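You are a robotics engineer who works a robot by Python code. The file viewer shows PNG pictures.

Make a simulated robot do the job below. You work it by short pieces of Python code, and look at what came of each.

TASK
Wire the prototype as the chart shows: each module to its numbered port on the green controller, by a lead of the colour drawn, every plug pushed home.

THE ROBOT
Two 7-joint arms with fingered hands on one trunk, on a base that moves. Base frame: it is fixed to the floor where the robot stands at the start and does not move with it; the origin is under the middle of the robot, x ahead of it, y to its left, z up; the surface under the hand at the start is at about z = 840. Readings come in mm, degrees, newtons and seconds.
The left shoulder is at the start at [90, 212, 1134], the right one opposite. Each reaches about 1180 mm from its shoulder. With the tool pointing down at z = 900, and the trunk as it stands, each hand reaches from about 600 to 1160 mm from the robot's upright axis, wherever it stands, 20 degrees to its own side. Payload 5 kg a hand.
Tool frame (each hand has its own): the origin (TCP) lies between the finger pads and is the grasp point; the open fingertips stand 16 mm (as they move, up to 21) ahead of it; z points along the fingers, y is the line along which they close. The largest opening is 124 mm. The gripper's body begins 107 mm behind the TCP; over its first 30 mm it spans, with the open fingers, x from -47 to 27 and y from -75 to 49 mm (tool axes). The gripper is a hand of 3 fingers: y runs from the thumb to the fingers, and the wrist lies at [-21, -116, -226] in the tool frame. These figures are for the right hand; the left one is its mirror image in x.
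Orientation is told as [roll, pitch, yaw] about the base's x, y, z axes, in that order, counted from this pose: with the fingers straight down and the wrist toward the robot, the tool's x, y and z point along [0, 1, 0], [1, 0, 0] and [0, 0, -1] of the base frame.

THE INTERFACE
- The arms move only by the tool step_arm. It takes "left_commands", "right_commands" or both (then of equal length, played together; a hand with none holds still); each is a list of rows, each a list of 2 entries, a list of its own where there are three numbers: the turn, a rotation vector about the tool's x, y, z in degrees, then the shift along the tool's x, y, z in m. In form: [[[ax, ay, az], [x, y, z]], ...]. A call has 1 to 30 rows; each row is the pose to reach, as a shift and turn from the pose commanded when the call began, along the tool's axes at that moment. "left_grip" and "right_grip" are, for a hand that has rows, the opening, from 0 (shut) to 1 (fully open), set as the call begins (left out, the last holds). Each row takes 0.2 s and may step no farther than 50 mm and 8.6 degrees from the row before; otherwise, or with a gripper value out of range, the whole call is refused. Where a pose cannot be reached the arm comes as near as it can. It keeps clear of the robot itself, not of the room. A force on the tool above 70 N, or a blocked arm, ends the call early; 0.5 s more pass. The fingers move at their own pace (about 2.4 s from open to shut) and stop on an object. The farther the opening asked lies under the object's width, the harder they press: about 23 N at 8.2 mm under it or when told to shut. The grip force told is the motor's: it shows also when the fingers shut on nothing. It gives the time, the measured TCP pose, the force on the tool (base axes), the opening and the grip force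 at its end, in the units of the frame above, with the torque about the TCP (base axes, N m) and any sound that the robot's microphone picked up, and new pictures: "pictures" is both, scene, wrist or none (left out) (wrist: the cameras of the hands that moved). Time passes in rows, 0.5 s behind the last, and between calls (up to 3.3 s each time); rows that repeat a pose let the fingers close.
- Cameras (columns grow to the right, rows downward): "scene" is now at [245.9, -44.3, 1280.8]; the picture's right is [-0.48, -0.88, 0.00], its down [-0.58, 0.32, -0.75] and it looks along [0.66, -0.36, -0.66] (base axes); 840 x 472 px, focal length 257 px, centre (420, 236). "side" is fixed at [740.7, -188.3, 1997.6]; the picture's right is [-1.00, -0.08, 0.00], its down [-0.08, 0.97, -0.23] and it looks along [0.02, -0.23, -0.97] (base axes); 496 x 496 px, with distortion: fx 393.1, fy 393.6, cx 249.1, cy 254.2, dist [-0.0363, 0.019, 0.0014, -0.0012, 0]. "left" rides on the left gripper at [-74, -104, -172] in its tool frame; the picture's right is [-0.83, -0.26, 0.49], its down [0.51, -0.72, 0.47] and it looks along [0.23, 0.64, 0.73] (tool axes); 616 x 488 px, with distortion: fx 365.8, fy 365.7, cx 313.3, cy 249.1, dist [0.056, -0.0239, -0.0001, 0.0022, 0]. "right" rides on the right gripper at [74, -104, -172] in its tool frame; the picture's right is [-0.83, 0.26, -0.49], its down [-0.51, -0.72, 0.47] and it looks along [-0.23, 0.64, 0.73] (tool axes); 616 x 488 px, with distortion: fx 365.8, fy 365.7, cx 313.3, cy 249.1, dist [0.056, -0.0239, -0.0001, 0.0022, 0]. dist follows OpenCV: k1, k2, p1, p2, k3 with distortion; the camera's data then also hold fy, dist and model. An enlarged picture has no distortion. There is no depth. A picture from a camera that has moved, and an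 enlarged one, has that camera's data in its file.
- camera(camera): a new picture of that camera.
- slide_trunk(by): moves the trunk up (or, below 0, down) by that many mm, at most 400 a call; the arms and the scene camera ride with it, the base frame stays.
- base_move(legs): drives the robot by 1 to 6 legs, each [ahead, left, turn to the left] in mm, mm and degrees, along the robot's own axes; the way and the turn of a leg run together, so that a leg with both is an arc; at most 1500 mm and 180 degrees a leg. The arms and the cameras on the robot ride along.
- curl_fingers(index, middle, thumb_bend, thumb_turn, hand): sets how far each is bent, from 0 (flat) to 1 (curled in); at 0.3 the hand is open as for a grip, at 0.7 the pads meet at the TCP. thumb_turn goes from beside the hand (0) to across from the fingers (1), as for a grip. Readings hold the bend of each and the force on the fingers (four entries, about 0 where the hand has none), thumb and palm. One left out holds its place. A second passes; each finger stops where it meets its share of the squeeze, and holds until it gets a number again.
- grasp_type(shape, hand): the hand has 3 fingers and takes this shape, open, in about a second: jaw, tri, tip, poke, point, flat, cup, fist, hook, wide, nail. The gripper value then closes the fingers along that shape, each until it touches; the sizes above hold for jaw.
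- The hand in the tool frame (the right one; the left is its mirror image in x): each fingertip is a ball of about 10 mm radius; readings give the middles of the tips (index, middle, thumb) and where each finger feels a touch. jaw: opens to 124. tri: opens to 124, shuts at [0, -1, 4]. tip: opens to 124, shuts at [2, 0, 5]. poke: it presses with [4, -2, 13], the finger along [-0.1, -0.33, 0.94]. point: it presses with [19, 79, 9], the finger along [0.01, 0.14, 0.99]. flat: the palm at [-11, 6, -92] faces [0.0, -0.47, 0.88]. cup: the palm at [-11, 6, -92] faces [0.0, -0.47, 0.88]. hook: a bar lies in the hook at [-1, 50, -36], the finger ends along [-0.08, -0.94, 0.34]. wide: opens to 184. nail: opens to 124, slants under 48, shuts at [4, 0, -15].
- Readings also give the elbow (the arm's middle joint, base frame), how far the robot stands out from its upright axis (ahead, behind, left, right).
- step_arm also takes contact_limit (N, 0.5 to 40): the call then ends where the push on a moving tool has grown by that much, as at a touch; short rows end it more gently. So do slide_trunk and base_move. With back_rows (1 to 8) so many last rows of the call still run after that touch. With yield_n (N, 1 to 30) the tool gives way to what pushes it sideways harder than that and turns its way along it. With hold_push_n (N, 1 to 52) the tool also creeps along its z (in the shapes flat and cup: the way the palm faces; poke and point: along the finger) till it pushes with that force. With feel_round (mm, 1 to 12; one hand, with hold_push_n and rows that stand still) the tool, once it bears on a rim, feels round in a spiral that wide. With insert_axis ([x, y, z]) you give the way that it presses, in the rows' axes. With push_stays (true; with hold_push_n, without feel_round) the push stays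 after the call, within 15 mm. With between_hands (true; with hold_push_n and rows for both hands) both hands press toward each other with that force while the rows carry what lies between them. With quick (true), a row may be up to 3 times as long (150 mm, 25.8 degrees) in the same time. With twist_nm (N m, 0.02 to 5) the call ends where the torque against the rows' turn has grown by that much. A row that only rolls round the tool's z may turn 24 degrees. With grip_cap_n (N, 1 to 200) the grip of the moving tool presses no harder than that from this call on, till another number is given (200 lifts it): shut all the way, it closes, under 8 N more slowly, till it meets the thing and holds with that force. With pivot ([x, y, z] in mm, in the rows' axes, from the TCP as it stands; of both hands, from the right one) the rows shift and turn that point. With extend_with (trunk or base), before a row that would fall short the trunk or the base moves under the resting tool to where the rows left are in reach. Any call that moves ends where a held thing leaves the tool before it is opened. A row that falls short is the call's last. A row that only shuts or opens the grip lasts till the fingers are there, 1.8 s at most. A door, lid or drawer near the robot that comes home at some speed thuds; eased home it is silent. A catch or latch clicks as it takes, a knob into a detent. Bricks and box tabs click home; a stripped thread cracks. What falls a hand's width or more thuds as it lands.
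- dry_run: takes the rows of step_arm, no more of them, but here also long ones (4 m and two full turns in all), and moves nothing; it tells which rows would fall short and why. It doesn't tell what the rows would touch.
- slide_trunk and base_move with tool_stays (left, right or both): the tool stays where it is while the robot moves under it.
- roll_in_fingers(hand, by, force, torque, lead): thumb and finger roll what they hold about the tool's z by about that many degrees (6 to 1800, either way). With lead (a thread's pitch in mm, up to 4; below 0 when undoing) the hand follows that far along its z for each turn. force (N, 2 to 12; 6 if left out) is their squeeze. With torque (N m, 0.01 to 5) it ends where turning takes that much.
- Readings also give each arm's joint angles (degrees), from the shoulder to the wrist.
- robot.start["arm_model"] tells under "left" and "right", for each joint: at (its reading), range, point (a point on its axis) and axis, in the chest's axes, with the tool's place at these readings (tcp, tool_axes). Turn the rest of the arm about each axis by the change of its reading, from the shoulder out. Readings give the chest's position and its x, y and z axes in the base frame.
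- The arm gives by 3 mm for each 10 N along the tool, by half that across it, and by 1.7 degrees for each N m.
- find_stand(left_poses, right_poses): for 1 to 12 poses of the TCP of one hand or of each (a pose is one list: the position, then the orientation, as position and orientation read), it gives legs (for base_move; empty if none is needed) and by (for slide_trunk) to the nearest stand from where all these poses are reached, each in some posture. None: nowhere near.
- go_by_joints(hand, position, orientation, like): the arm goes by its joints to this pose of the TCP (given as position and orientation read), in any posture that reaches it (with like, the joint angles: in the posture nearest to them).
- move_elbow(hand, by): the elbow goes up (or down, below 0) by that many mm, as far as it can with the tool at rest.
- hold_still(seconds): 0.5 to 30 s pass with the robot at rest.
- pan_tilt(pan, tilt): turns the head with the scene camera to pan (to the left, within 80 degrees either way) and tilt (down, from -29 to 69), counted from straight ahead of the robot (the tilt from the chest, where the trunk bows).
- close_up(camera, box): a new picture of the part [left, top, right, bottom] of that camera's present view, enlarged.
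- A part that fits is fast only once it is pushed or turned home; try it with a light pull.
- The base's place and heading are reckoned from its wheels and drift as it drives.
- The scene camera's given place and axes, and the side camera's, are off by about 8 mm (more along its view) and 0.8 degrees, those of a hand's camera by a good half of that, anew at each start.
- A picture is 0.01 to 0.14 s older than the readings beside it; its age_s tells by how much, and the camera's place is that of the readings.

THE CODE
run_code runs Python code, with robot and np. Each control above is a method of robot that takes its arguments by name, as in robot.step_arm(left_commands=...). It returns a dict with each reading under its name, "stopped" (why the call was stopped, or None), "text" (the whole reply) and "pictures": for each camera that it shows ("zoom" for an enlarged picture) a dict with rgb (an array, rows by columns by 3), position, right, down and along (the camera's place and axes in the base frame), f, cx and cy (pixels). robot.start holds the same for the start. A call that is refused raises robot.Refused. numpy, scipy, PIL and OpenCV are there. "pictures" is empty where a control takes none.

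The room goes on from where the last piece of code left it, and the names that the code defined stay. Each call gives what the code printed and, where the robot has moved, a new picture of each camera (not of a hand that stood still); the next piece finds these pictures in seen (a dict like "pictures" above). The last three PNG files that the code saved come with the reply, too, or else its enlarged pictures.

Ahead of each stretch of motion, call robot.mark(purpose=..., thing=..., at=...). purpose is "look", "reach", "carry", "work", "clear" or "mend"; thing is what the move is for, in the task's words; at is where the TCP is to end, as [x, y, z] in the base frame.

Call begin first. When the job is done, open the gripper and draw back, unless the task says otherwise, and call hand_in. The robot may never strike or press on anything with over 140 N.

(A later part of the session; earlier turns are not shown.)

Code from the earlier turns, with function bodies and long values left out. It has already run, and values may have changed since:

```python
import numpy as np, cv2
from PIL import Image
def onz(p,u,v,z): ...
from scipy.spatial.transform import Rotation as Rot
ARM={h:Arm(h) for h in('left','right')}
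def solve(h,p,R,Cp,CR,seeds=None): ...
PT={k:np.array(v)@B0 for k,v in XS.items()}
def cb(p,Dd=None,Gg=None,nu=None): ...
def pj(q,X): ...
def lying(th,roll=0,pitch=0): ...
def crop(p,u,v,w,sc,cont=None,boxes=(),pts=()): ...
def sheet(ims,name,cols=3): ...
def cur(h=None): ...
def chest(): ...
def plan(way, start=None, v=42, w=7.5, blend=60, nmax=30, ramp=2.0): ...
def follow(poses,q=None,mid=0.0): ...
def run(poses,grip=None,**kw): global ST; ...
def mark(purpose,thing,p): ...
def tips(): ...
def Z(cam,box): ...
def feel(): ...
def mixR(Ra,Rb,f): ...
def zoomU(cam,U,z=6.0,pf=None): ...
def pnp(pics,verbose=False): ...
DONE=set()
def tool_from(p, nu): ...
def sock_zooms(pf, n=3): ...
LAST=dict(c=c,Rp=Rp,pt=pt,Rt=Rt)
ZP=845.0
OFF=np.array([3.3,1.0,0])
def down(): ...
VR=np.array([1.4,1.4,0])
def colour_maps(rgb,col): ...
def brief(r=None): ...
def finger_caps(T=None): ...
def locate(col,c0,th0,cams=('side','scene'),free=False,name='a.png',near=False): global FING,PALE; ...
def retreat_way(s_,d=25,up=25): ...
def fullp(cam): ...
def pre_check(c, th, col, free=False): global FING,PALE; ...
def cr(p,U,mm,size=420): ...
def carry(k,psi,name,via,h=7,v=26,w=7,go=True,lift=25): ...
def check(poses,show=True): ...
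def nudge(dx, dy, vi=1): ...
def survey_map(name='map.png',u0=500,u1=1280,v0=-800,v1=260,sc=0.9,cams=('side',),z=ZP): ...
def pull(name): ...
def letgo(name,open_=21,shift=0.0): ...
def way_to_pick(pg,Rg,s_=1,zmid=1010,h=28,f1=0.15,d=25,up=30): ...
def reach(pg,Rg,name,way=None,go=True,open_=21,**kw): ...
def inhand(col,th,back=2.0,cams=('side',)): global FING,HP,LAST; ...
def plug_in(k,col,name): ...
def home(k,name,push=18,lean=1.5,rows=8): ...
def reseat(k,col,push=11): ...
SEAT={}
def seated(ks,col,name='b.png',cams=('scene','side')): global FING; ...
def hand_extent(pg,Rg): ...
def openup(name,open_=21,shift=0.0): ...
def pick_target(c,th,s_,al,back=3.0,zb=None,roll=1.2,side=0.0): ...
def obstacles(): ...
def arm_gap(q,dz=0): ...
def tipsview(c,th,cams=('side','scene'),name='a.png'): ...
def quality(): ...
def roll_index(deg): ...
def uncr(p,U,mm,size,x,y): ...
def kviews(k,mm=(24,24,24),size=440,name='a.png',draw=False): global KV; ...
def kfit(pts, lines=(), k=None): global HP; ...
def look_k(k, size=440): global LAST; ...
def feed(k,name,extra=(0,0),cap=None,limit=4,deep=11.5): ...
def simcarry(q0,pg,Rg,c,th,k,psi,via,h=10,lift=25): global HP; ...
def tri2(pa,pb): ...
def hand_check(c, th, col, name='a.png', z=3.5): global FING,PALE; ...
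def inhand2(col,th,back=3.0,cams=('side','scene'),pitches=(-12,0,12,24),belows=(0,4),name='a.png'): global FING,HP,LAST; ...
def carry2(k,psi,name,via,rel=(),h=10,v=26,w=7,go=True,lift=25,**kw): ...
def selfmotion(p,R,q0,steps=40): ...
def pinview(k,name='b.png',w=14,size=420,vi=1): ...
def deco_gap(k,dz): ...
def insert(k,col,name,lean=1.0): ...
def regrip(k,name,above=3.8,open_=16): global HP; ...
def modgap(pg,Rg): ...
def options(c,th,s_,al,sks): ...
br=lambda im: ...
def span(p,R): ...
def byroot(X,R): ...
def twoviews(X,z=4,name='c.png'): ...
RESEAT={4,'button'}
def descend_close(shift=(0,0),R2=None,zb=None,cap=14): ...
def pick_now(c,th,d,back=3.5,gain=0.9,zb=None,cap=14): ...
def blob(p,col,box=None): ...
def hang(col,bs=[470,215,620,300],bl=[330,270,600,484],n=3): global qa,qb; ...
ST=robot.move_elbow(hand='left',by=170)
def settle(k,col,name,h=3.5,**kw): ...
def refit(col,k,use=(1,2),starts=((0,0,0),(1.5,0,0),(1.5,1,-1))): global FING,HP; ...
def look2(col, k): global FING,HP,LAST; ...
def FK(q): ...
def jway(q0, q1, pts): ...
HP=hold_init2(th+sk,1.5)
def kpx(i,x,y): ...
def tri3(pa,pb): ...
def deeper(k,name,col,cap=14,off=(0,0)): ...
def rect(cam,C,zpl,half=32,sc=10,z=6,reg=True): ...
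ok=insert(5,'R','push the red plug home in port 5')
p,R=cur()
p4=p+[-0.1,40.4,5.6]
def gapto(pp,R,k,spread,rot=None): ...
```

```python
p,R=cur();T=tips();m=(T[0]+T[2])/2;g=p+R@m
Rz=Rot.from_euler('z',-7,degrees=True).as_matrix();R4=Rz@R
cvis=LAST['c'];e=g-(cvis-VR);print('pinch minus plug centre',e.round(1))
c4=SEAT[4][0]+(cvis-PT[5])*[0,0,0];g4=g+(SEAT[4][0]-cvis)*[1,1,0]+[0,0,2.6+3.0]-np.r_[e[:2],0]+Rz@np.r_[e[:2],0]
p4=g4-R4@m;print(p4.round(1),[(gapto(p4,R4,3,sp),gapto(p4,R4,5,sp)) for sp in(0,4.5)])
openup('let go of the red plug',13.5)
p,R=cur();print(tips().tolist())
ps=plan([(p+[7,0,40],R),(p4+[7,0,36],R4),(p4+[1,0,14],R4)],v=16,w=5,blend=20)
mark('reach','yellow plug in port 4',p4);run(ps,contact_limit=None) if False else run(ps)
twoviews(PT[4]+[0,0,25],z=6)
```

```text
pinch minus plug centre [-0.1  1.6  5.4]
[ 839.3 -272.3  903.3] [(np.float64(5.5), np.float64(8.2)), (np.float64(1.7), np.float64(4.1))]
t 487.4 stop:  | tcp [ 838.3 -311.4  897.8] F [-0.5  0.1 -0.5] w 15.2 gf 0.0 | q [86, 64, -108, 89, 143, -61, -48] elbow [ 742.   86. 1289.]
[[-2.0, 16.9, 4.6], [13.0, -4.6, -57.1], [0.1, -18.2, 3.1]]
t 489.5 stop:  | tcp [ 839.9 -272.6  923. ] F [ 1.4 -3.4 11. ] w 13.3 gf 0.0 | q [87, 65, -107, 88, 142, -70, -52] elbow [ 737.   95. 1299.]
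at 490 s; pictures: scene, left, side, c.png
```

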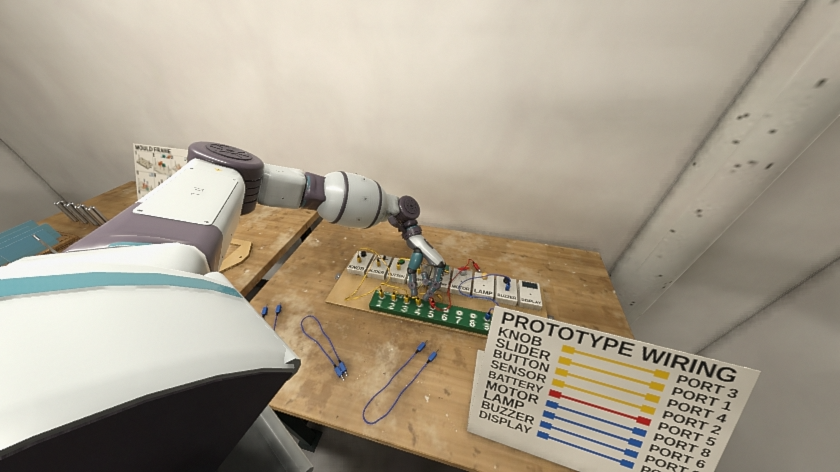

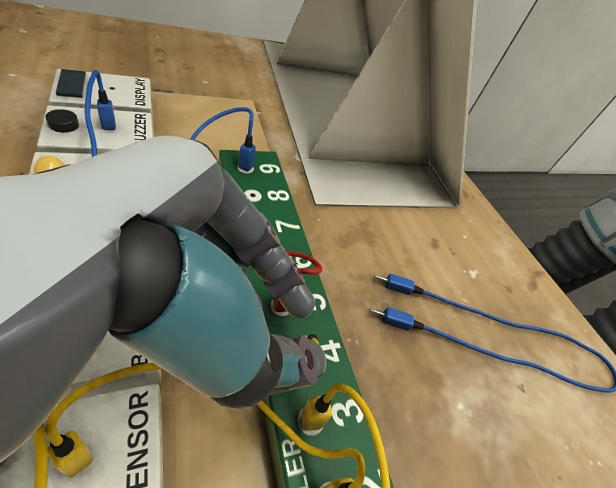

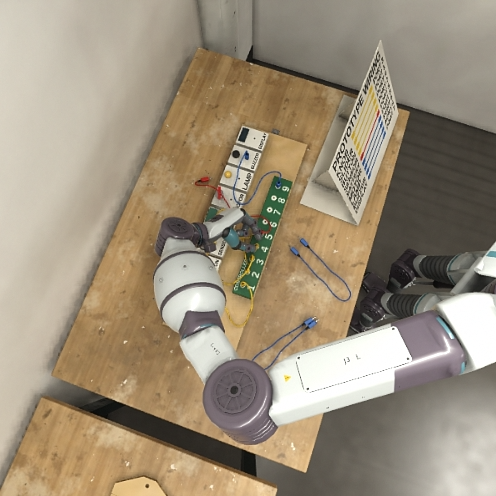

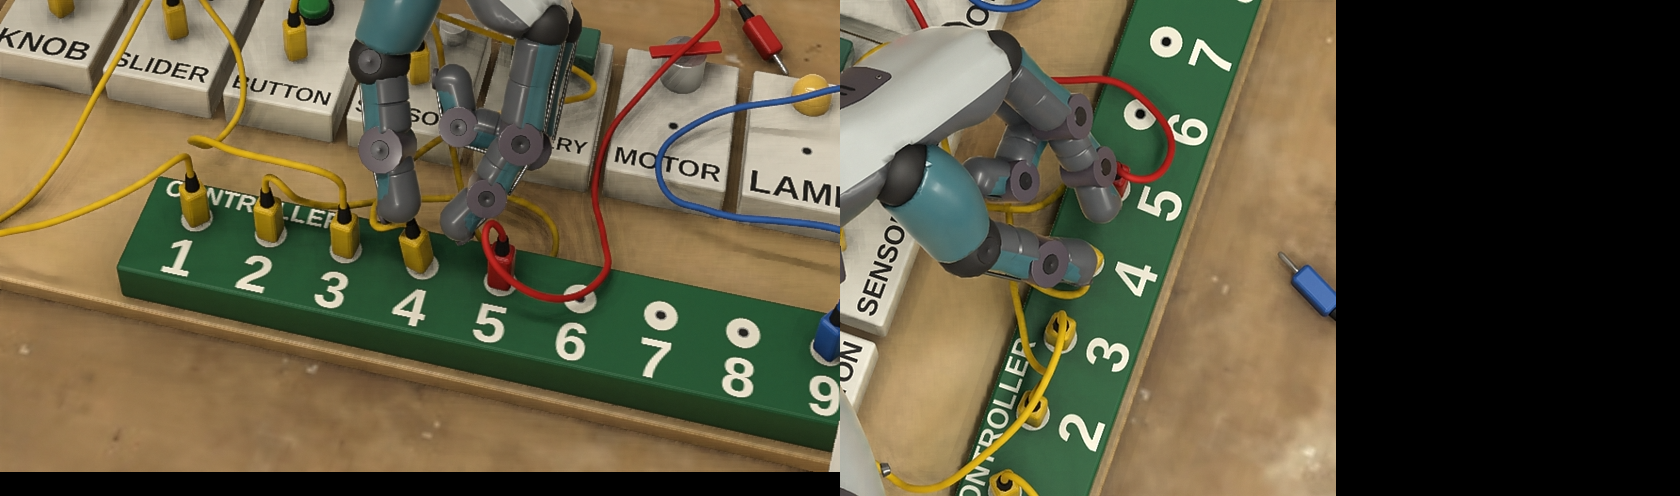

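```python
feel();p,R=cur();print([(p+VR+R@t).round(1) for t in tips()])
seated([4,5],'Y' if False else {4:'Y',5:'R'})
ims=[]
for cam,w in (('scene',70),('side',60),('left',200)):
    a=zoomU(cam,PT[4]+[0,0,32],z=6 if cam!='left' else 3);P=pj(cb(a),[PT[4]+[0,0,32]])[0][0]
    ims.append(Image.fromarray(a['rgb']).crop((int(P[0])-w,int(P[1])-w,int(P[0])+w,int(P[1])+w)).resize((520,520),Image.LANCZOS))
sheet(ims,'a.png',3)
```

```text
tips [[-3.5, 16.2, 4.3], [13.0, -4.6, -57.1], [-3.9, -13.7, 3.1]] z [np.float64(921.4), np.float64(924.2)] forces [0.0, 0.1, 0.2, 0.0, 0.5, 0.2] touch [None, None, [-0.3, -9.1, 11.0]]
[array([ 835.2, -287.1,  921.4]), array([ 890.2, -270.2,  955.5]), array([ 836.8, -257.4,  924.2])]
4 gap under the body 2.26 tilt [1.  0.2] yaw 79 score 257
5 gap under the body 0.31 tilt [-0.4 -1.8] yaw 3 score 151
at 491 s; pictures: b.png, a.png
```

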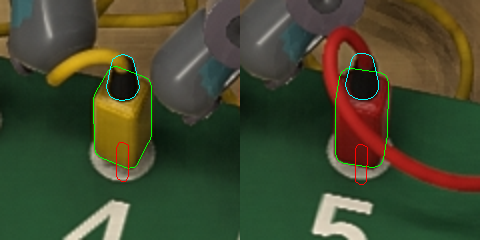

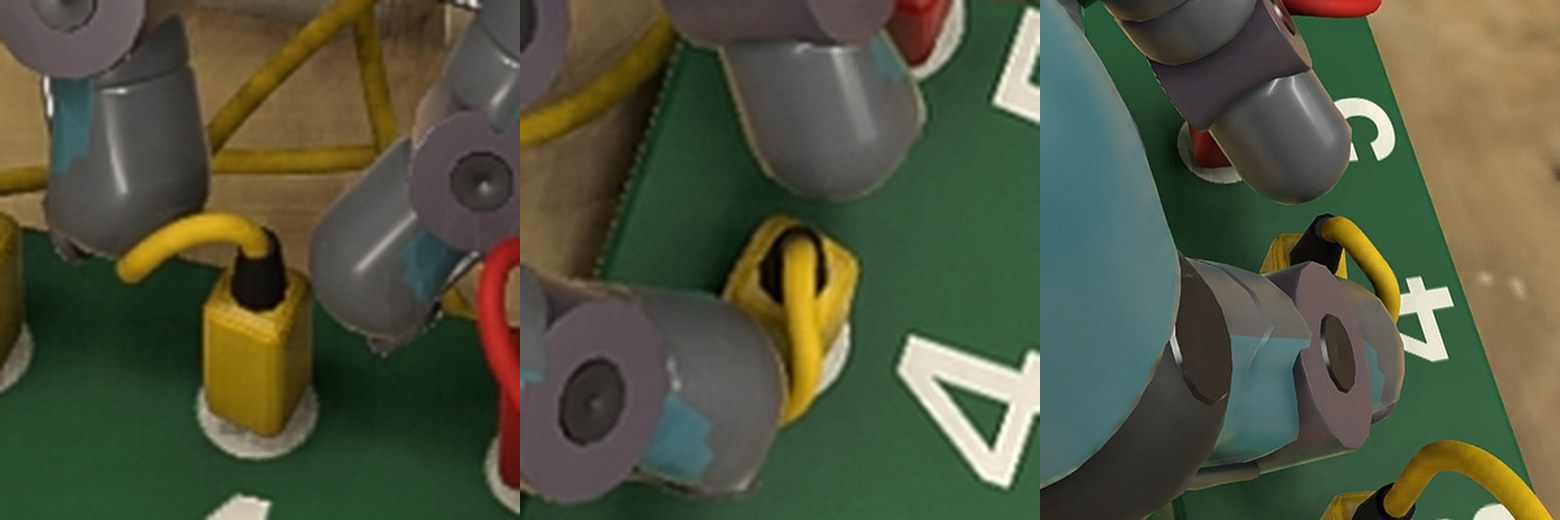

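```python
ST=robot.hold_still(seconds=0.5);brief();feel()
pf=fullp('left');hz=Z('left',[245,265,395,384]);nl=pnp(sock_zooms(pf)+[hz]);pt,Rt=tool_from(hz,nl);print('vis-read',(pt-cur()[0]).round(1))
T=tips();print([(pt+Rt@t).round(1) for t in T],SEAT[4][0])
```

```text
t 491.9 stop:  | tcp [ 839.8 -271.7  918.2] F [ 1.2  1.  -0.2] w 14.7 gf 0.1 | q [87, 65, -107, 88, 141, -70, -52] elbow [ 737.   96. 1295.]
tips [[-3.5, 16.2, 4.3], [13.0, -4.6, -57.1], [0.1, -18.3, 4.3]] z [np.float64(916.5), np.float64(916.1)] forces [0.0, 0.1, 0.0, 0.1, 0.0, 0.0] touch None
vis-read [ 2.6  1.  -0.3]
[array([ 836.4, -286.6,  916.1]), array([ 891. , -269.6,  950.8]), array([ 840.1, -252.1,  915.8])] [ 835.65 -271.27  892.12]
at 492 s; pictures: scene, side, 1082_zoom.png, 1083_zoom.png
```

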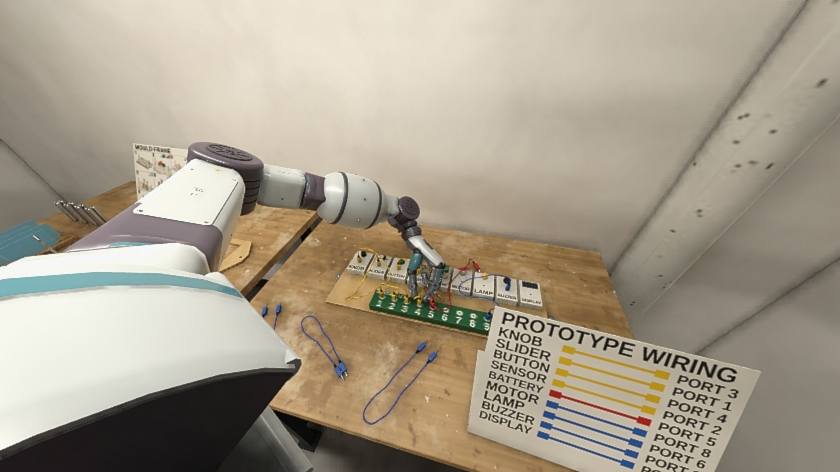

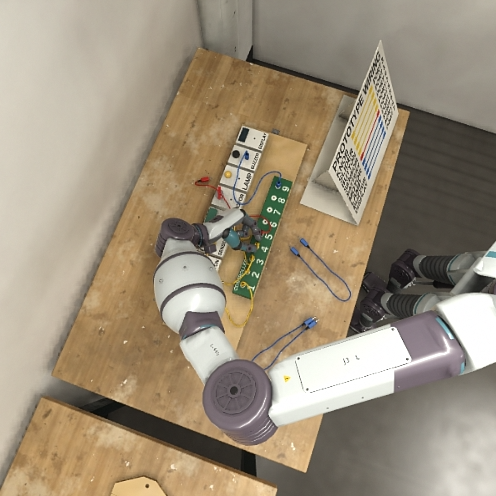

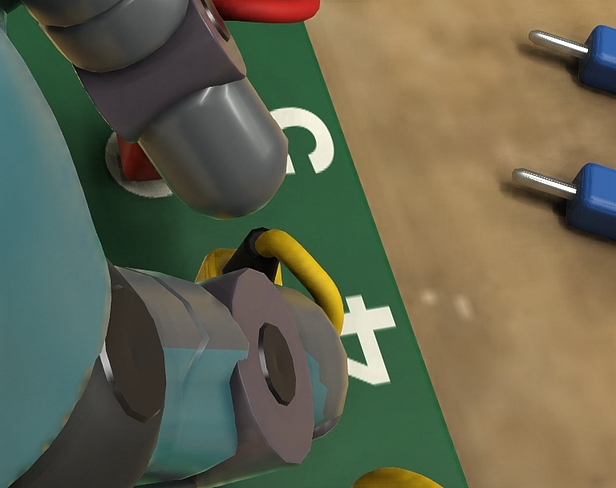

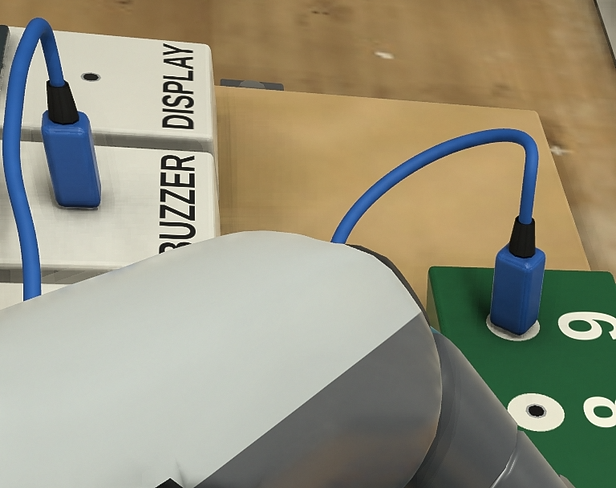

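```python
p,R=cur();mark('reach','yellow plug in port 4',p+[-1.2,-0.5,-16])
run([(p+np.array([-1.2,-0.5,-16])*f,R) for f in(0.15,0.45,0.75,0.95,1)],contact_limit=6)
if not ST['stopped']:
    p,R=cur();run([(p,R)]*3,grip=0.0,grip_cap_n=200);feel()
ims=[]
for cam,w in (('scene',70),('side',60),('left',200)):
    a=zoomU(cam,PT[4]+[0,0,22],z=6 if cam!='left' else 3);P=pj(cb(a),[PT[4]+[0,0,22]])[0][0]
    ims.append(Image.fromarray(a['rgb']).crop((int(P[0])-w,int(P[1])-w,int(P[0])+w,int(P[1])+w)).resize((520,520),Image.LANCZOS))
sheet(ims,'a.png',3)
```

```text
t 493.4 stop:  | tcp [ 838.1 -273.1  902.3] F [1.3 1.2 2.3] w 13.5 gf 0.0 | q [85, 64, -107, 86, 142, -69, -53] elbow [ 738.   90. 1288.]
t 495.2 stop:  | tcp [ 840.1 -272.7  902.2] F [0.5 1.  0.6] w 2.9 gf 23.0 | q [85, 64, -107, 86, 141, -69, -53] elbow [ 738.   90. 1288.]
tips [[-3.3, 9.9, 5.6], [12.6, -4.1, -68.5], [0.4, -15.8, 3.9]] z [np.float64(899.8), np.float64(900.1)] forces [22.2, 0.1, 0.1, 0.0, 22.6, 0.0] touch [[-2.5, 3.8, 5.2], None, [-1.0, -8.3, 3.9]]
at 495 s; pictures: scene, left, side, a.png
```

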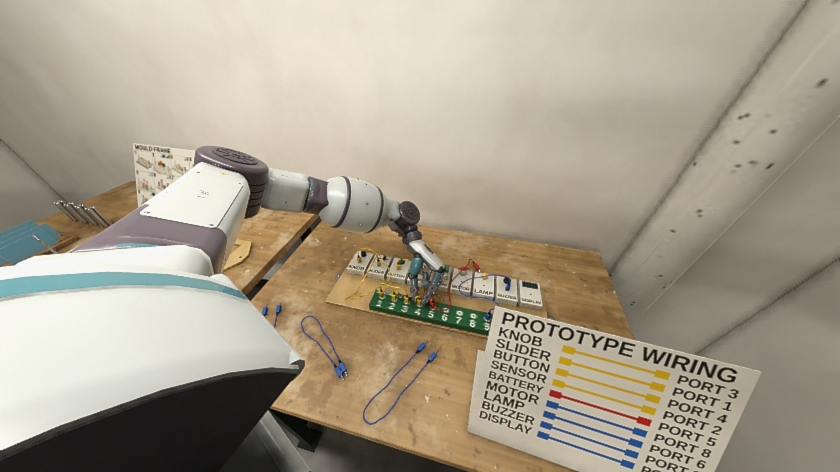

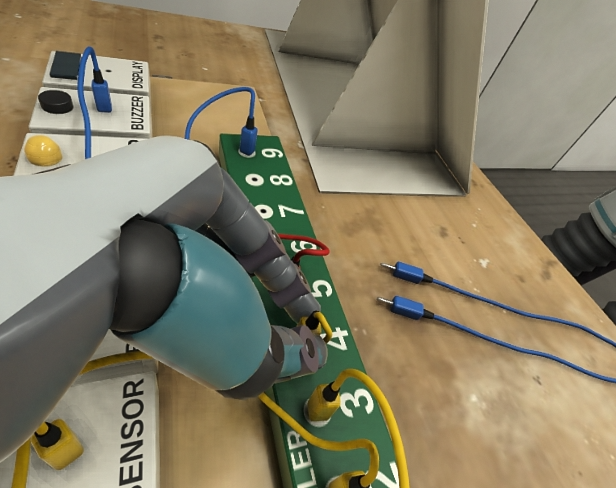

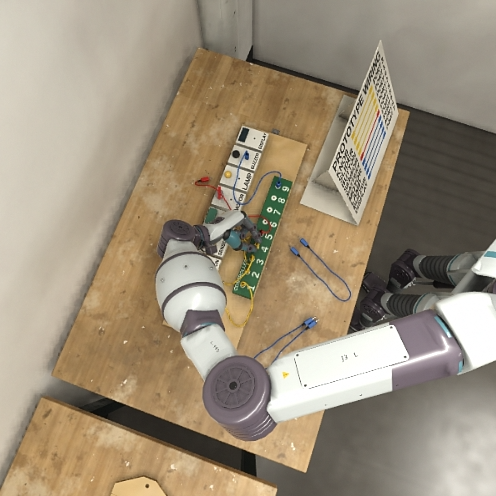

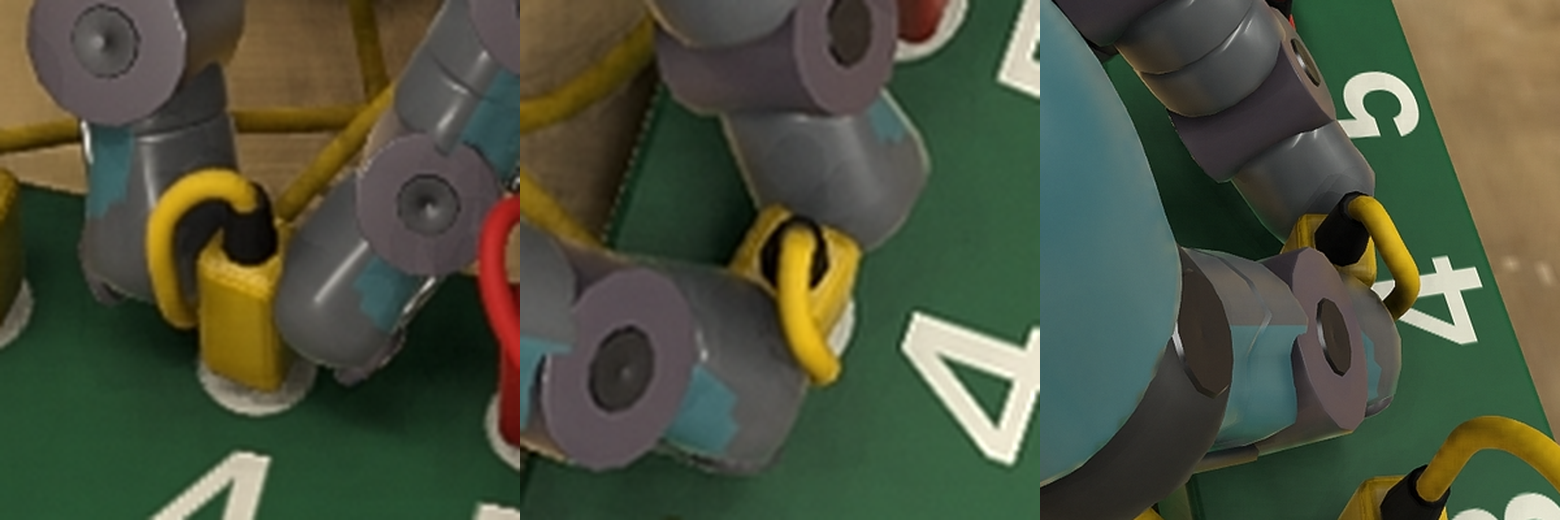

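```python
p,R=cur();mark('work','press the yellow plug home in port 4',p-[0,0,3])
run([(p+[-1.0,0,0],R)]*7,hold_push_n=18,insert_axis=down(),grip_cap_n=200);print('snap' in ST['text'],(p-cur()[0]).round(1));feel()
seated([4],'Y')
```

```text
t 496.9 stop:  | tcp [ 840.2 -274.1  897.6] F [ 3.5  3.2 18.2] w 3.4 gf 22.8 | q [85, 64, -106, 86, 142, -70, -54] elbow [ 740.   85. 1286.]
False [-0.1  1.3  4.6]
tips [[-4.6, 10.2, 4.4], [12.9, -2.9, -71.1], [-0.6, -15.8, 4.1]] z [np.float64(896.9), np.float64(896.0)] forces [25.7, 0.0, 0.1, 0.0, 28.9, 0.1] touch [[-3.5, 4.2, 4.5], None, [-2.6, -8.3, 4.5]]
4 gap under the body 0.45 tilt [0.8 0.1] yaw 88 score 162
at 497 s; pictures: scene, left, side, b.png
```

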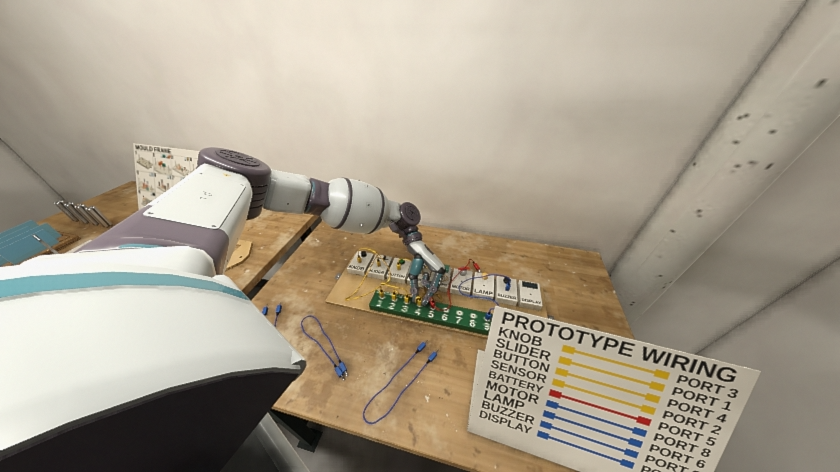

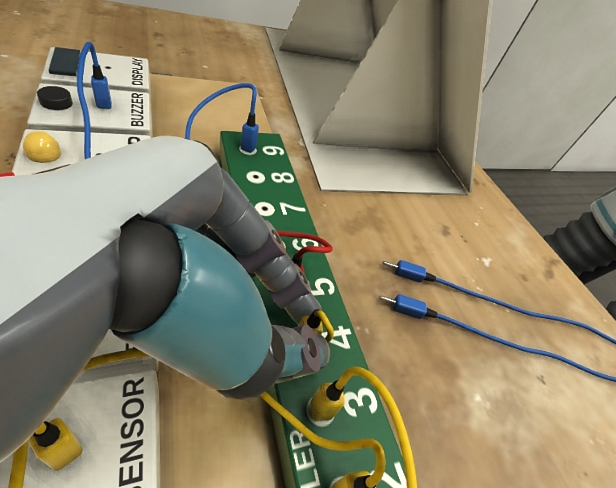

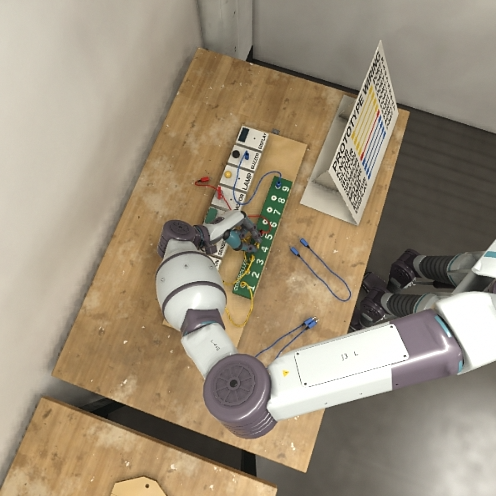

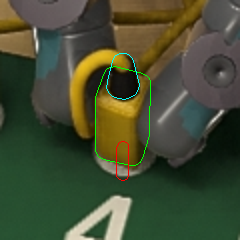

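```python
RESEAT.discard(4)
survey_map('map.png',u0=780,u1=1280,v0=-720,v1=-100,sc=1.6)
twoviews([1060,-420,850],z=6)
c,th=locate('R',np.array([1075,-432,ZP]),-140,name='a.png')
```

```text
plug at [1062.8 -427.8  847.1] th -145.5 change [-12.2   4.2   2.1  -5.5   0.3   1.9]
at 497 s; pictures: map.png, c.png, a.png
```

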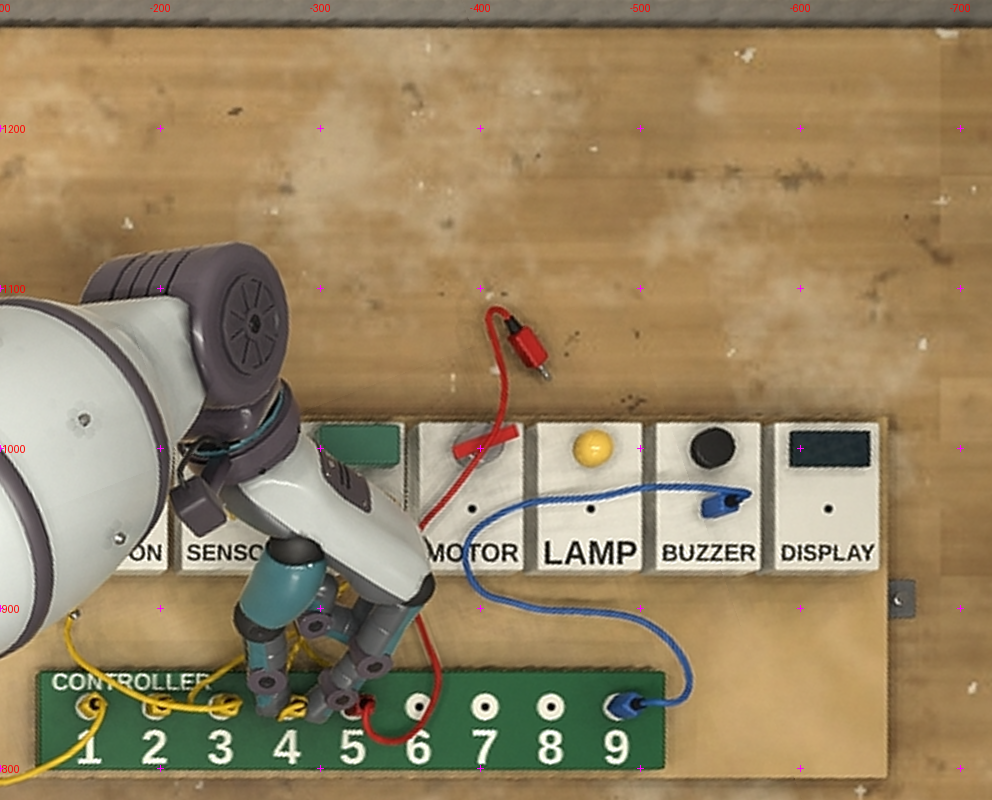

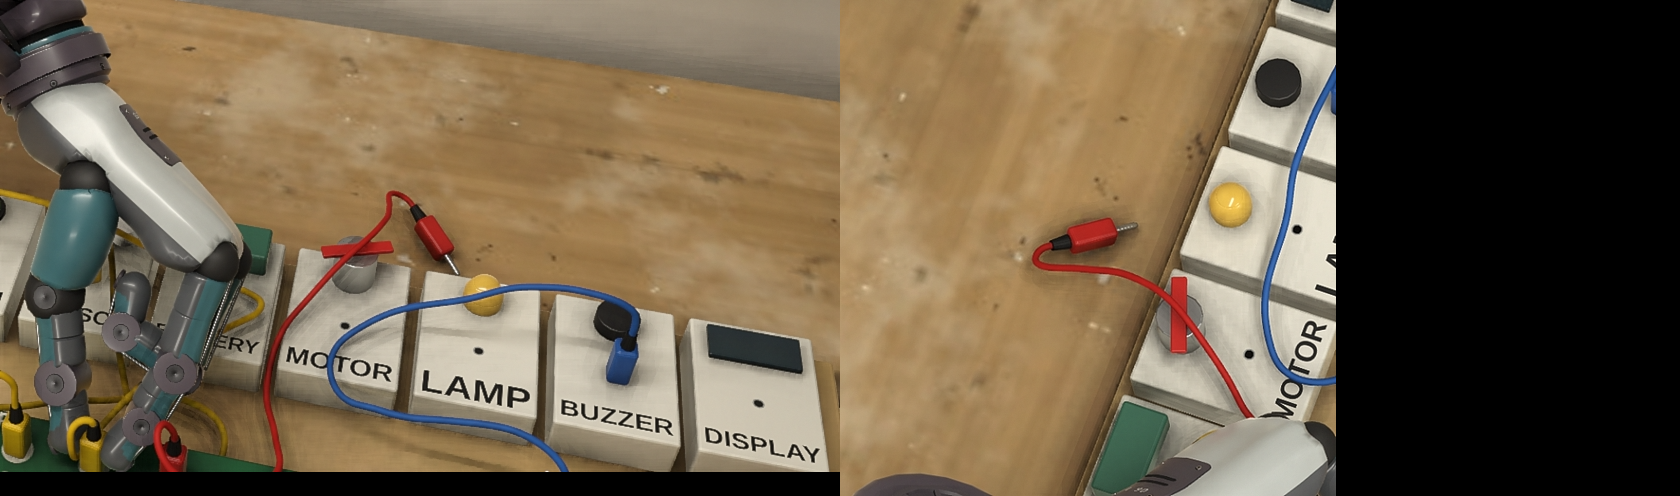

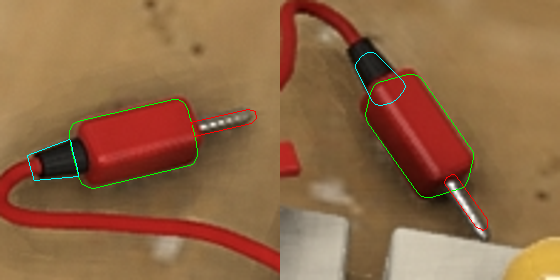

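```python
cR=np.array([1062.8,-427.8,ZP]);thR=-147.;Cp,CR=chest();print(np.degrees(ARM['left'].lim).round().tolist())
def show(c,th,al,n=3):
    pg,Rg=pick_target(c,th,1,al,back=3.3,roll=0)
    print(th,al,'modgap',modgap(pg,Rg),[(round(a[0]),np.round(a[2]).astype(int).tolist(),np.degrees(a[1]).round().astype(int).tolist(),arm_gap(a[1])[0]) for a in solve('left',pg,Rg,Cp,CR)[:n]])
for th in(-147,-125):
    for al in(-20,0,20): show(cR,th,al,2)
for th,al in((-90,0),(-90,25),(-60,30),(-30,45),(-30,57),(0,57)): show(np.array([1130,-430,ZP]),th,al,2)
print('natural hand');
for al in(0,20): show(cR,33,al,2)
```

```text
[[-66.0, 170.0], [-23.0, 147.0], [-147.0, 147.0], [2.0, 144.0], [-164.0, 164.0], [-115.0, 115.0], [-172.0, 172.0]]
-147 -20 modgap -6 [(5, [-24, -21, 133], [57, -18, 29, 55, -72, -109, 140], 73), (4, [-26, -21, 133], [58, -19, 32, 55, -74, -108, 139], 74)]
-147 0 modgap 1 [(4, [-17, -11, 80], [73, -19, 65, 44, 89, 107, -51], 118), (4, [-18, -11, 80], [73, -19, 64, 44, -91, -107, 129], 117)]
-147 20 modgap 14 []
-125 -20 modgap -6 [(3, [19, -21, 110], [80, -20, 86, 38, -111, -101, 164], 112), (3, [1, -21, 110], [77, -20, 76, 38, 78, 104, -16], 108)]
-125 0 modgap 4 [(11, [75, -11, 74], [88, -12, 112, 33, -121, -102, 155], 154), (9, [50, -11, 74], [84, -13, 96, 33, -107, -106, 153], 148)]
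-125 20 modgap 5 []
-90 0 modgap 52 []
-90 25 modgap 53 []
-60 30 modgap 50 [(40, [275, 31, 49], [79, 38, -90, 42, -39, 74, 35], 149), (26, [232, 31, 49], [62, 30, -37, 42, -84, 89, 43], 115)]
-30 45 modgap 13 [(57, [292, -3, 158], [38, 34, -19, 74, -92, 57, 63], 36), (55, [299, -3, 158], [40, 38, -26, 74, 93, -52, -117], 42)]
-30 57 modgap -24 [(68, [292, -41, 162], [50, 51, -57, 76, -45, 28, 33], 23), (63, [292, -41, 162], [66, 55, -84, 76, -10, 23, 10], 37)]
0 57 modgap -24 [(54, [225, -41, 180], [51, 52, -66, 90, -6, -17, 8], 30), (54, [219, -41, 180], [33, 41, -35, 90, 30, -21, -47], 15)]
natural hand
33 0 modgap 11 [(56, [228, 10, 171], [41, 40, -31, 88, 52, -58, -8], 82), (46, [214, 10, 171], [35, 27, -12, 88, 43, -69, -19], 63)]
33 20 modgap 0 [(48, [167, -23, 187], [38, 40, -36, 96, 27, -57, 1], 76), (48, [154, -23, 187], [31, 27, -18, 96, 23, -63, -15], 54)]
at 497 s; pictures: none, as the robot has not moved
```

```python
for c in ([1110,-430],[1130,-430],[1150,-430],[1170,-400],[1130,-480],[1130,-350]):
    print(c,round(np.hypot(c[0]-836,c[1]+311)),[(th,modgap(*pick_target(np.r_[c,ZP],th,1,57,back=3.3,roll=0.5))) for th in(-60,-50,-40,-30,-15,0)])
for th in(60,90,120,150,180): show(np.array([1140,-430,ZP]),th,0,2)
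```

```text
[1110, -430] 299 [(-60, 14), (-50, 5), (-40, -10), (-30, -31), (-15, -24), (0, -23)]
[1130, -430] 317 [(-60, 32), (-50, 24), (-40, 10), (-30, -24), (-15, -24), (0, -24)]
[1150, -430] 336 [(-60, 49), (-50, 41), (-40, 30), (-30, -4), (-15, -24), (0, -24)]
[1170, -400] 346 [(-60, 68), (-50, 59), (-40, 50), (-30, 16), (-15, -24), (0, -24)]
[1130, -480] 339 [(-60, 32), (-50, 25), (-40, 10), (-30, -24), (-15, -24), (0, -24)]
[1130, -350] 297 [(-60, 32), (-50, 25), (-40, 10), (-30, -24), (-15, -24), (0, -24)]
60 0 modgap 70 [(50, [210, 37, 85], [42, 27, -20, 80, 26, -64, 13], 68), (45, [196, 37, 85], [40, 22, -12, 80, 21, -66, 7], 56)]
90 0 modgap 67 [(37, [143, 37, 88], [40, 14, -11, 81, -4, -76, 36], 55), (37, [141, 37, 88], [40, 14, -10, 81, -5, -76, 36], 55)]
120 0 modgap 75 [(28, [81, 37, 99], [44, 5, -6, 74, -27, -87, 59], 68), (27, [75, 37, 99], [44, 4, -4, 74, -28, -86, 58], 70)]
150 0 modgap 92 [(18, [12, 37, 109], [52, -4, 4, 60, -44, -97, 81], 81), (19, [9, 37, 109], [52, -4, 4, 60, -45, -96, 81], 81)]
180 0 modgap 90 [(6, [125, 37, 46], [96, -12, 141, 38, 7, 73, -58], 150), (10, [-23, 37, 46], [65, -6, 15, 38, -52, -105, 109], 108)]
at 497 s; pictures: none, as the robot has not moved
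```

```python
def cord3d(col,C,half=70,zr=(839,930),z=6,step=4,name='a.png'):
    a=cb(zoomU('side',np.array(C,float),z=z));b=cb(zoomU('scene',np.array(C,float),z=z))
    ma=colour_maps(a['rgb'],col)[1]>0.6;mb=colour_maps(b['rgb'],col)[1]>0.6
    from scipy import ndimage as ni
    da=ni.distance_transform_edt(ma);db=ni.distance_transform_edt(mb)
    ridge=(da>=ni.maximum_filter(da,3)-0.45)&(da>=1.5)&(da<5)
    ys,xs=np.nonzero(ridge);out=[];last=[]
    for x,y in zip(xs,ys):
        if any(np.hypot(x-X,y-Y)<step*2.4 for X,Y in last):continue
        last.append((x,y));zs=np.arange(zr[0],zr[1],0.5);P=np.array([onz(a,x,y,h) for h in zs]);M=pj(b,P)[0]
        d=ni.map_coordinates(db,[M[:,1],M[:,0]],order=1);pk=[i for i in range(1,len(zs)-1) if d[i]>=1.3 and d[i]>=d[max(0,i-6):i+7].max()]
        pk=[i for j,i in enumerate(pk) if j==0 or i-pk[j-1]>6]
        for i in pk:
            if np.abs(P[i,:2]-C[:2]).max()<half: out.append(P[i])
    return np.array(out)
P=cord3d('R',[1050,-415,860]);P=P[np.argsort(P[:,0])]
L=lying(-147);print(np.c_[P.round(0),((P-cR)@L)[:,:2].round(0)])
```

```text
[[ 984. -378.  906.   39.  -84.]
 [ 999. -388.  904.   32.  -68.]
 [1001. -392.  894.   32.  -64.]
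 [1005. -391.  903.   28.  -63.]
 [1008. -396.  888.   28.  -57.]
 [1010. -392.  902.   25.  -58.]
 [1015. -400.  882.   25.  -50.]
 [1016. -394.  900.   21.  -53.]
 [1022. -396.  897.   17.  -49.]
 [1028. -397.  894.   12.  -45.]
 [1034. -397.  891.    8.  -42.]
 [1039. -397.  888.    3.  -38.]
 [1045. -397.  884.   -2.  -35.]
 [1051. -397.  881.   -7.  -32.]
 [1056. -396.  880.  -12.  -30.]
 [1062. -396.  876.  -17.  -27.]
 [1068. -396.  870.  -22.  -23.]
 [1075. -397.  866.  -27.  -19.]
 [1079. -412.  857.  -22.   -5.]
 [1081. -401.  861.  -30.  -13.]
 [1082. -407.  858.  -27.   -7.]]
at 497 s; pictures: 1103_zoom.png, 1104_zoom.png
```

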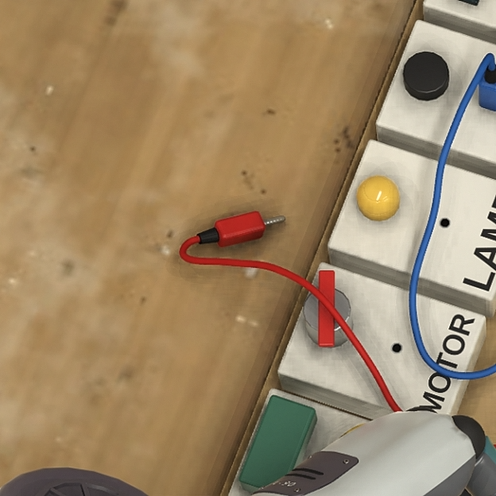

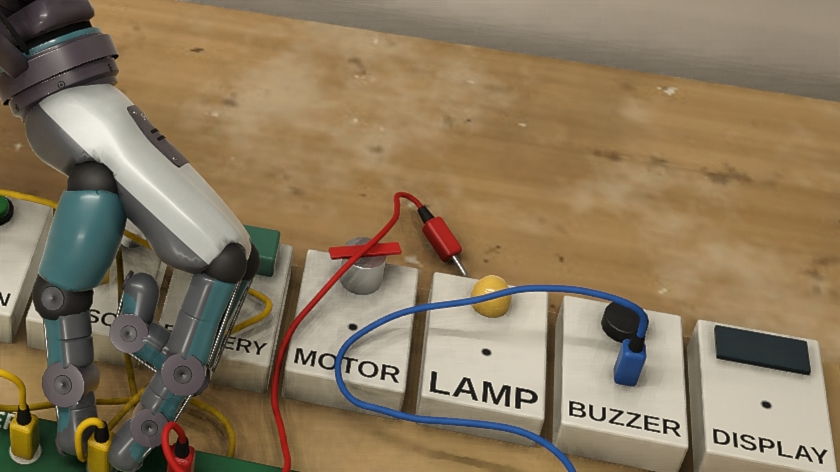

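```python
CORD=np.array([p for p in P if not(1000<p[0]<1016 and p[2]<896)])
def capgap(pg,Rg,pts,spread=7):
    best=99
    for a,b,r in finger_caps():
        s=np.sign((a[1]+b[1])/2+1.5)*spread*np.array([0,1,0]);Q=pg+OFF+(a+s+np.linspace(0,1,8)[:,None]*(b-a))@Rg.T
        best=min(best,(np.linalg.norm(Q[:,None]-pts[None],axis=2)-r-1.7).min())
    return round(best,1)
prop=np.array([[994+x*0.35,-383-x,903] for x in range(-20,21,4)],float)
for th in(33,45,55):
    for al in(0,-10,-20):
        pg,Rg=pick_target(cR,th,1,al,back=2,roll=0,zb=850.5);print(th,al,'modgap',modgap(pg,Rg),'cord',capgap(pg,Rg,CORD),'prop',capgap(pg,Rg,prop))
for al in(0,-10,-20):
    pg,Rg=pick_target(cR,52,1,al,back=2,roll=0,zb=850.5);pe,Re=pick_target(np.array([1165,-385,ZP]),155,1,al,back=2,roll=0,zb=851.5);pm,Rm=pick_target(np.array([1112,-425,ZP]),100,1,al,back=2,roll=0,zb=851.5)
    p,R=cur();ps=plan([(p+[10,0,50],R),(pg+[-20,20,110],mixR(R,Rg,0.85)),(pg+[0,0,26],Rg),(pg,Rg),(pm,Rm),(pe,Re)],v=40,w=8);o=follow(ps)
    print(al,all(a[0] for a in o),'margin',round(min(a[1] for a in o)),np.min([a[2] for a in o],0).round(),np.min([a[3] for a in o],0).round(),np.degrees(o[-1][4]).round(),o[-1][5].round(),min(arm_gap(a[4])[0] for a in o))
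```

```text
33 0 modgap 12 cord -8.6 prop 12.2
33 -10 modgap 17 cord -7.8 prop 21.9
33 -20 modgap 22 cord -6.0 prop 31.4
45 0 modgap 7 cord -12.1 prop 2.4
45 -10 modgap 11 cord -10.3 prop 11.3
45 -20 modgap 15 cord -6.6 prop 19.9
55 0 modgap 4 cord -9.8 prop -4.4
55 -10 modgap 7 cord -11.7 prop 3.1
55 -20 modgap 10 cord -9.2 prop 10.6
0 True margin 23 [187. 110. 134.] [207.  -6.  73.] [  86.   28. -101.   56.   56.  -91.  129.] [ 824. -189. 1244.] 100
-10 True margin 20 [194. 110. 169.] [225.   8. 102.] [ 84.  33. -98.  66.  49. -88. 139.] [ 819. -147. 1236.] 99
-20 True margin 12 [193. 104. 197.] [225.   5. 115.] [ 80.  37. -94.  73.  39. -86. 148.] [ 809. -113. 1220.] 94
at 497 s; pictures: none, as the robot has not moved
```

```python
openup('let go of the plug in port 4',13.5)
pg,Rg=pick_target(cR,38,1,-10,back=2,roll=0,zb=850.5)
p,R=cur();way=[(p+[22,0,16],R),(p+[40,-5,70],R),(pg+[-25,20,115],mixR(R,Rg,0.85)),(pg+[0,0,60],Rg),(pg+[0,0,30],Rg)]
ps=plan(way,v=32,w=7.5,blend=30,ramp=3);r=check(ps)
if 'every row is in reach' in r['text']:
    mark('reach','free plug of the red lead',pg)
    run(ps[:3]);run(ps[3:],grip=22/124)
    d=tipsview(cR,thR);seated(['button',4,5],{'button':'Y',4:'Y',5:'R'})
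```

```text
t 498.1 stop:  | tcp [ 838.5 -271.4  899. ] F [1.2 3.9 3.5] w 14.0 gf 0.1 | q [84, 64, -106, 86, 141, -69, -54] elbow [ 739.   88. 1287.]
15 rows; model ok True margin 22 arm clr(chart,table,wall) [273. 105. 179.] hand clr [233.   8. 161.] end q [ 100.   52. -123.   87.   94.  -17.   12.] elbow [ 800.   -1. 1340.]
dry: every row is in reach
t 499.1 stop:  | tcp [ 868.4 -273.9  935.6] F [-0.6 -0.1  0.8] w 11.6 gf 0.1 | q [87, 64, -104, 84, 141, -74, -52] elbow [ 741.   83. 1295.]
t 502.1 stop:  | tcp [1058.7 -431.   882.4] F [ 0.3  0.4 -0.3] w 21.1 gf 0.1 | q [100, 52, -122, 87, 94, -18, 12] elbow [ 795.   -2. 1339.]
by reading (along, across, up) [ 4.2  0.9 33.7]
button gap under the body 1.46 tilt [0.7 0. ] yaw 32 score 53
4 gap under the body 0.17 tilt [ 0.7 -0.2] yaw 78 score 323
5 gap under the body 0.46 tilt [ 0.8 -0. ] yaw 90 score 305
at 502 s; pictures: scene, left, side, a.png, b.png
```

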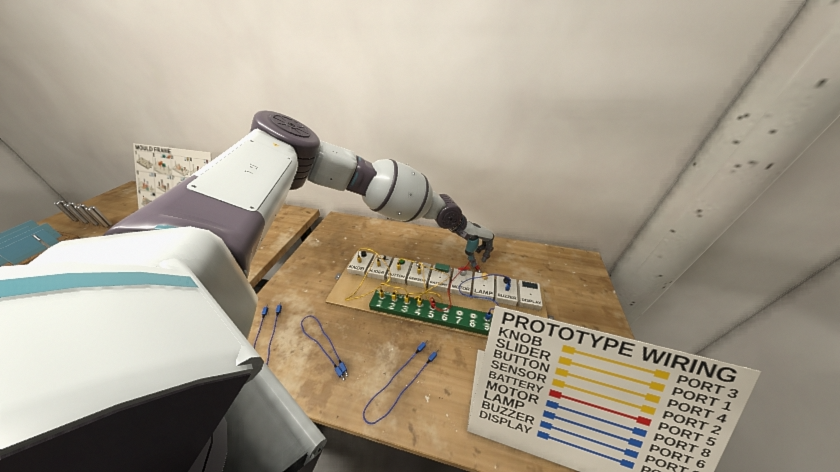

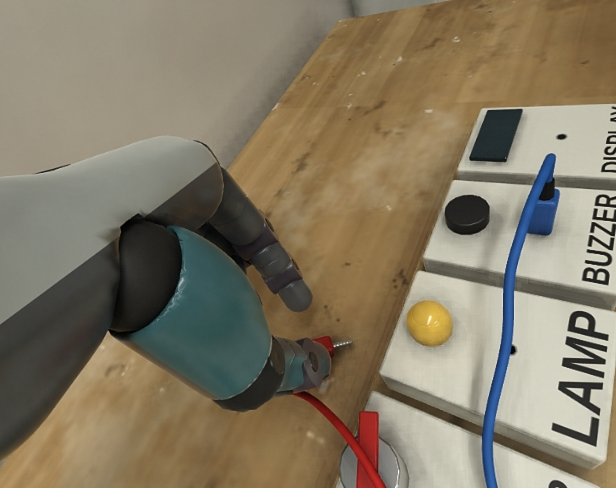

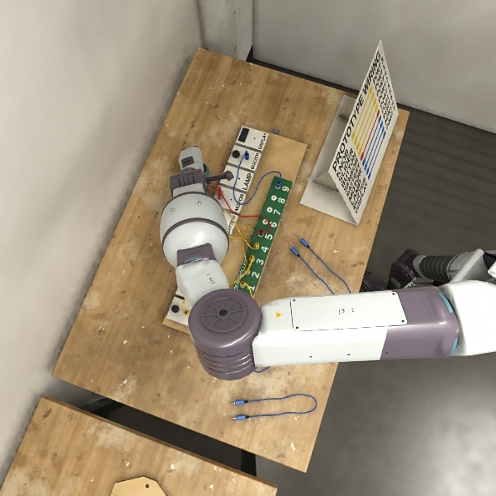

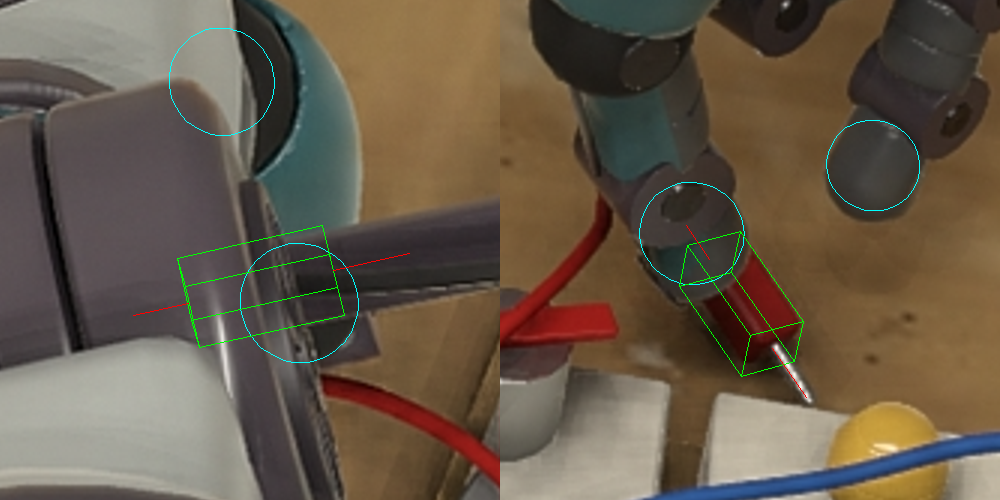

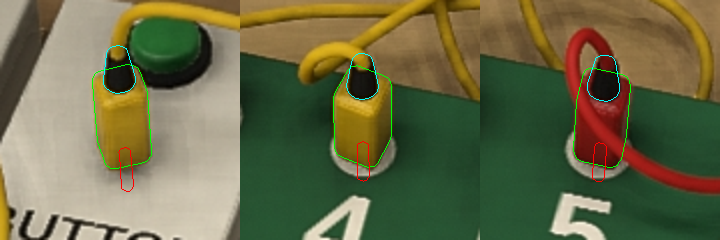

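```python
sh=lying(thR)@np.array([-2.5,-0.6,0]);ok=descend_close(shift=sh[:2],zb=850.5,cap=14);print(ok);quality()
a=Z('left',[235,255,405,390]);b=zoomU('scene',cR);u_,v_=pj(cb(b),cR)[0][0]
sheet([Image.fromarray(a['rgb']),crop(b,u_,v_,90,2.7)],'a.png',2)
```

```text
t 504.0 stop: stopped in row 7 (left hand): the force on the tool changed by as much as w | tcp [1059.1 -427.4  856.9] F [0.5 0.3 0.6] w 21.1 gf 0.1 | q [97, 51, -121, 84, 95, -16, 10] elbow [ 801.   -5. 1319.]
tips [[-2.8, 21.3, 4.6], [12.9, -4.0, -56.9], [0.0, -21.5, 3.7]] z [np.float64(853.4), np.float64(852.8)] forces [0.0, 0.0, 0.0, 0.0, 0.3, 0.1] touch [None, None, [7.2, -21.9, 14.5]]
stopped high 853.1982503081664
False
no two touches [None, None, [7.2, -21.9, 14.5]]
at 504 s; pictures: scene, left, side, a.png
```

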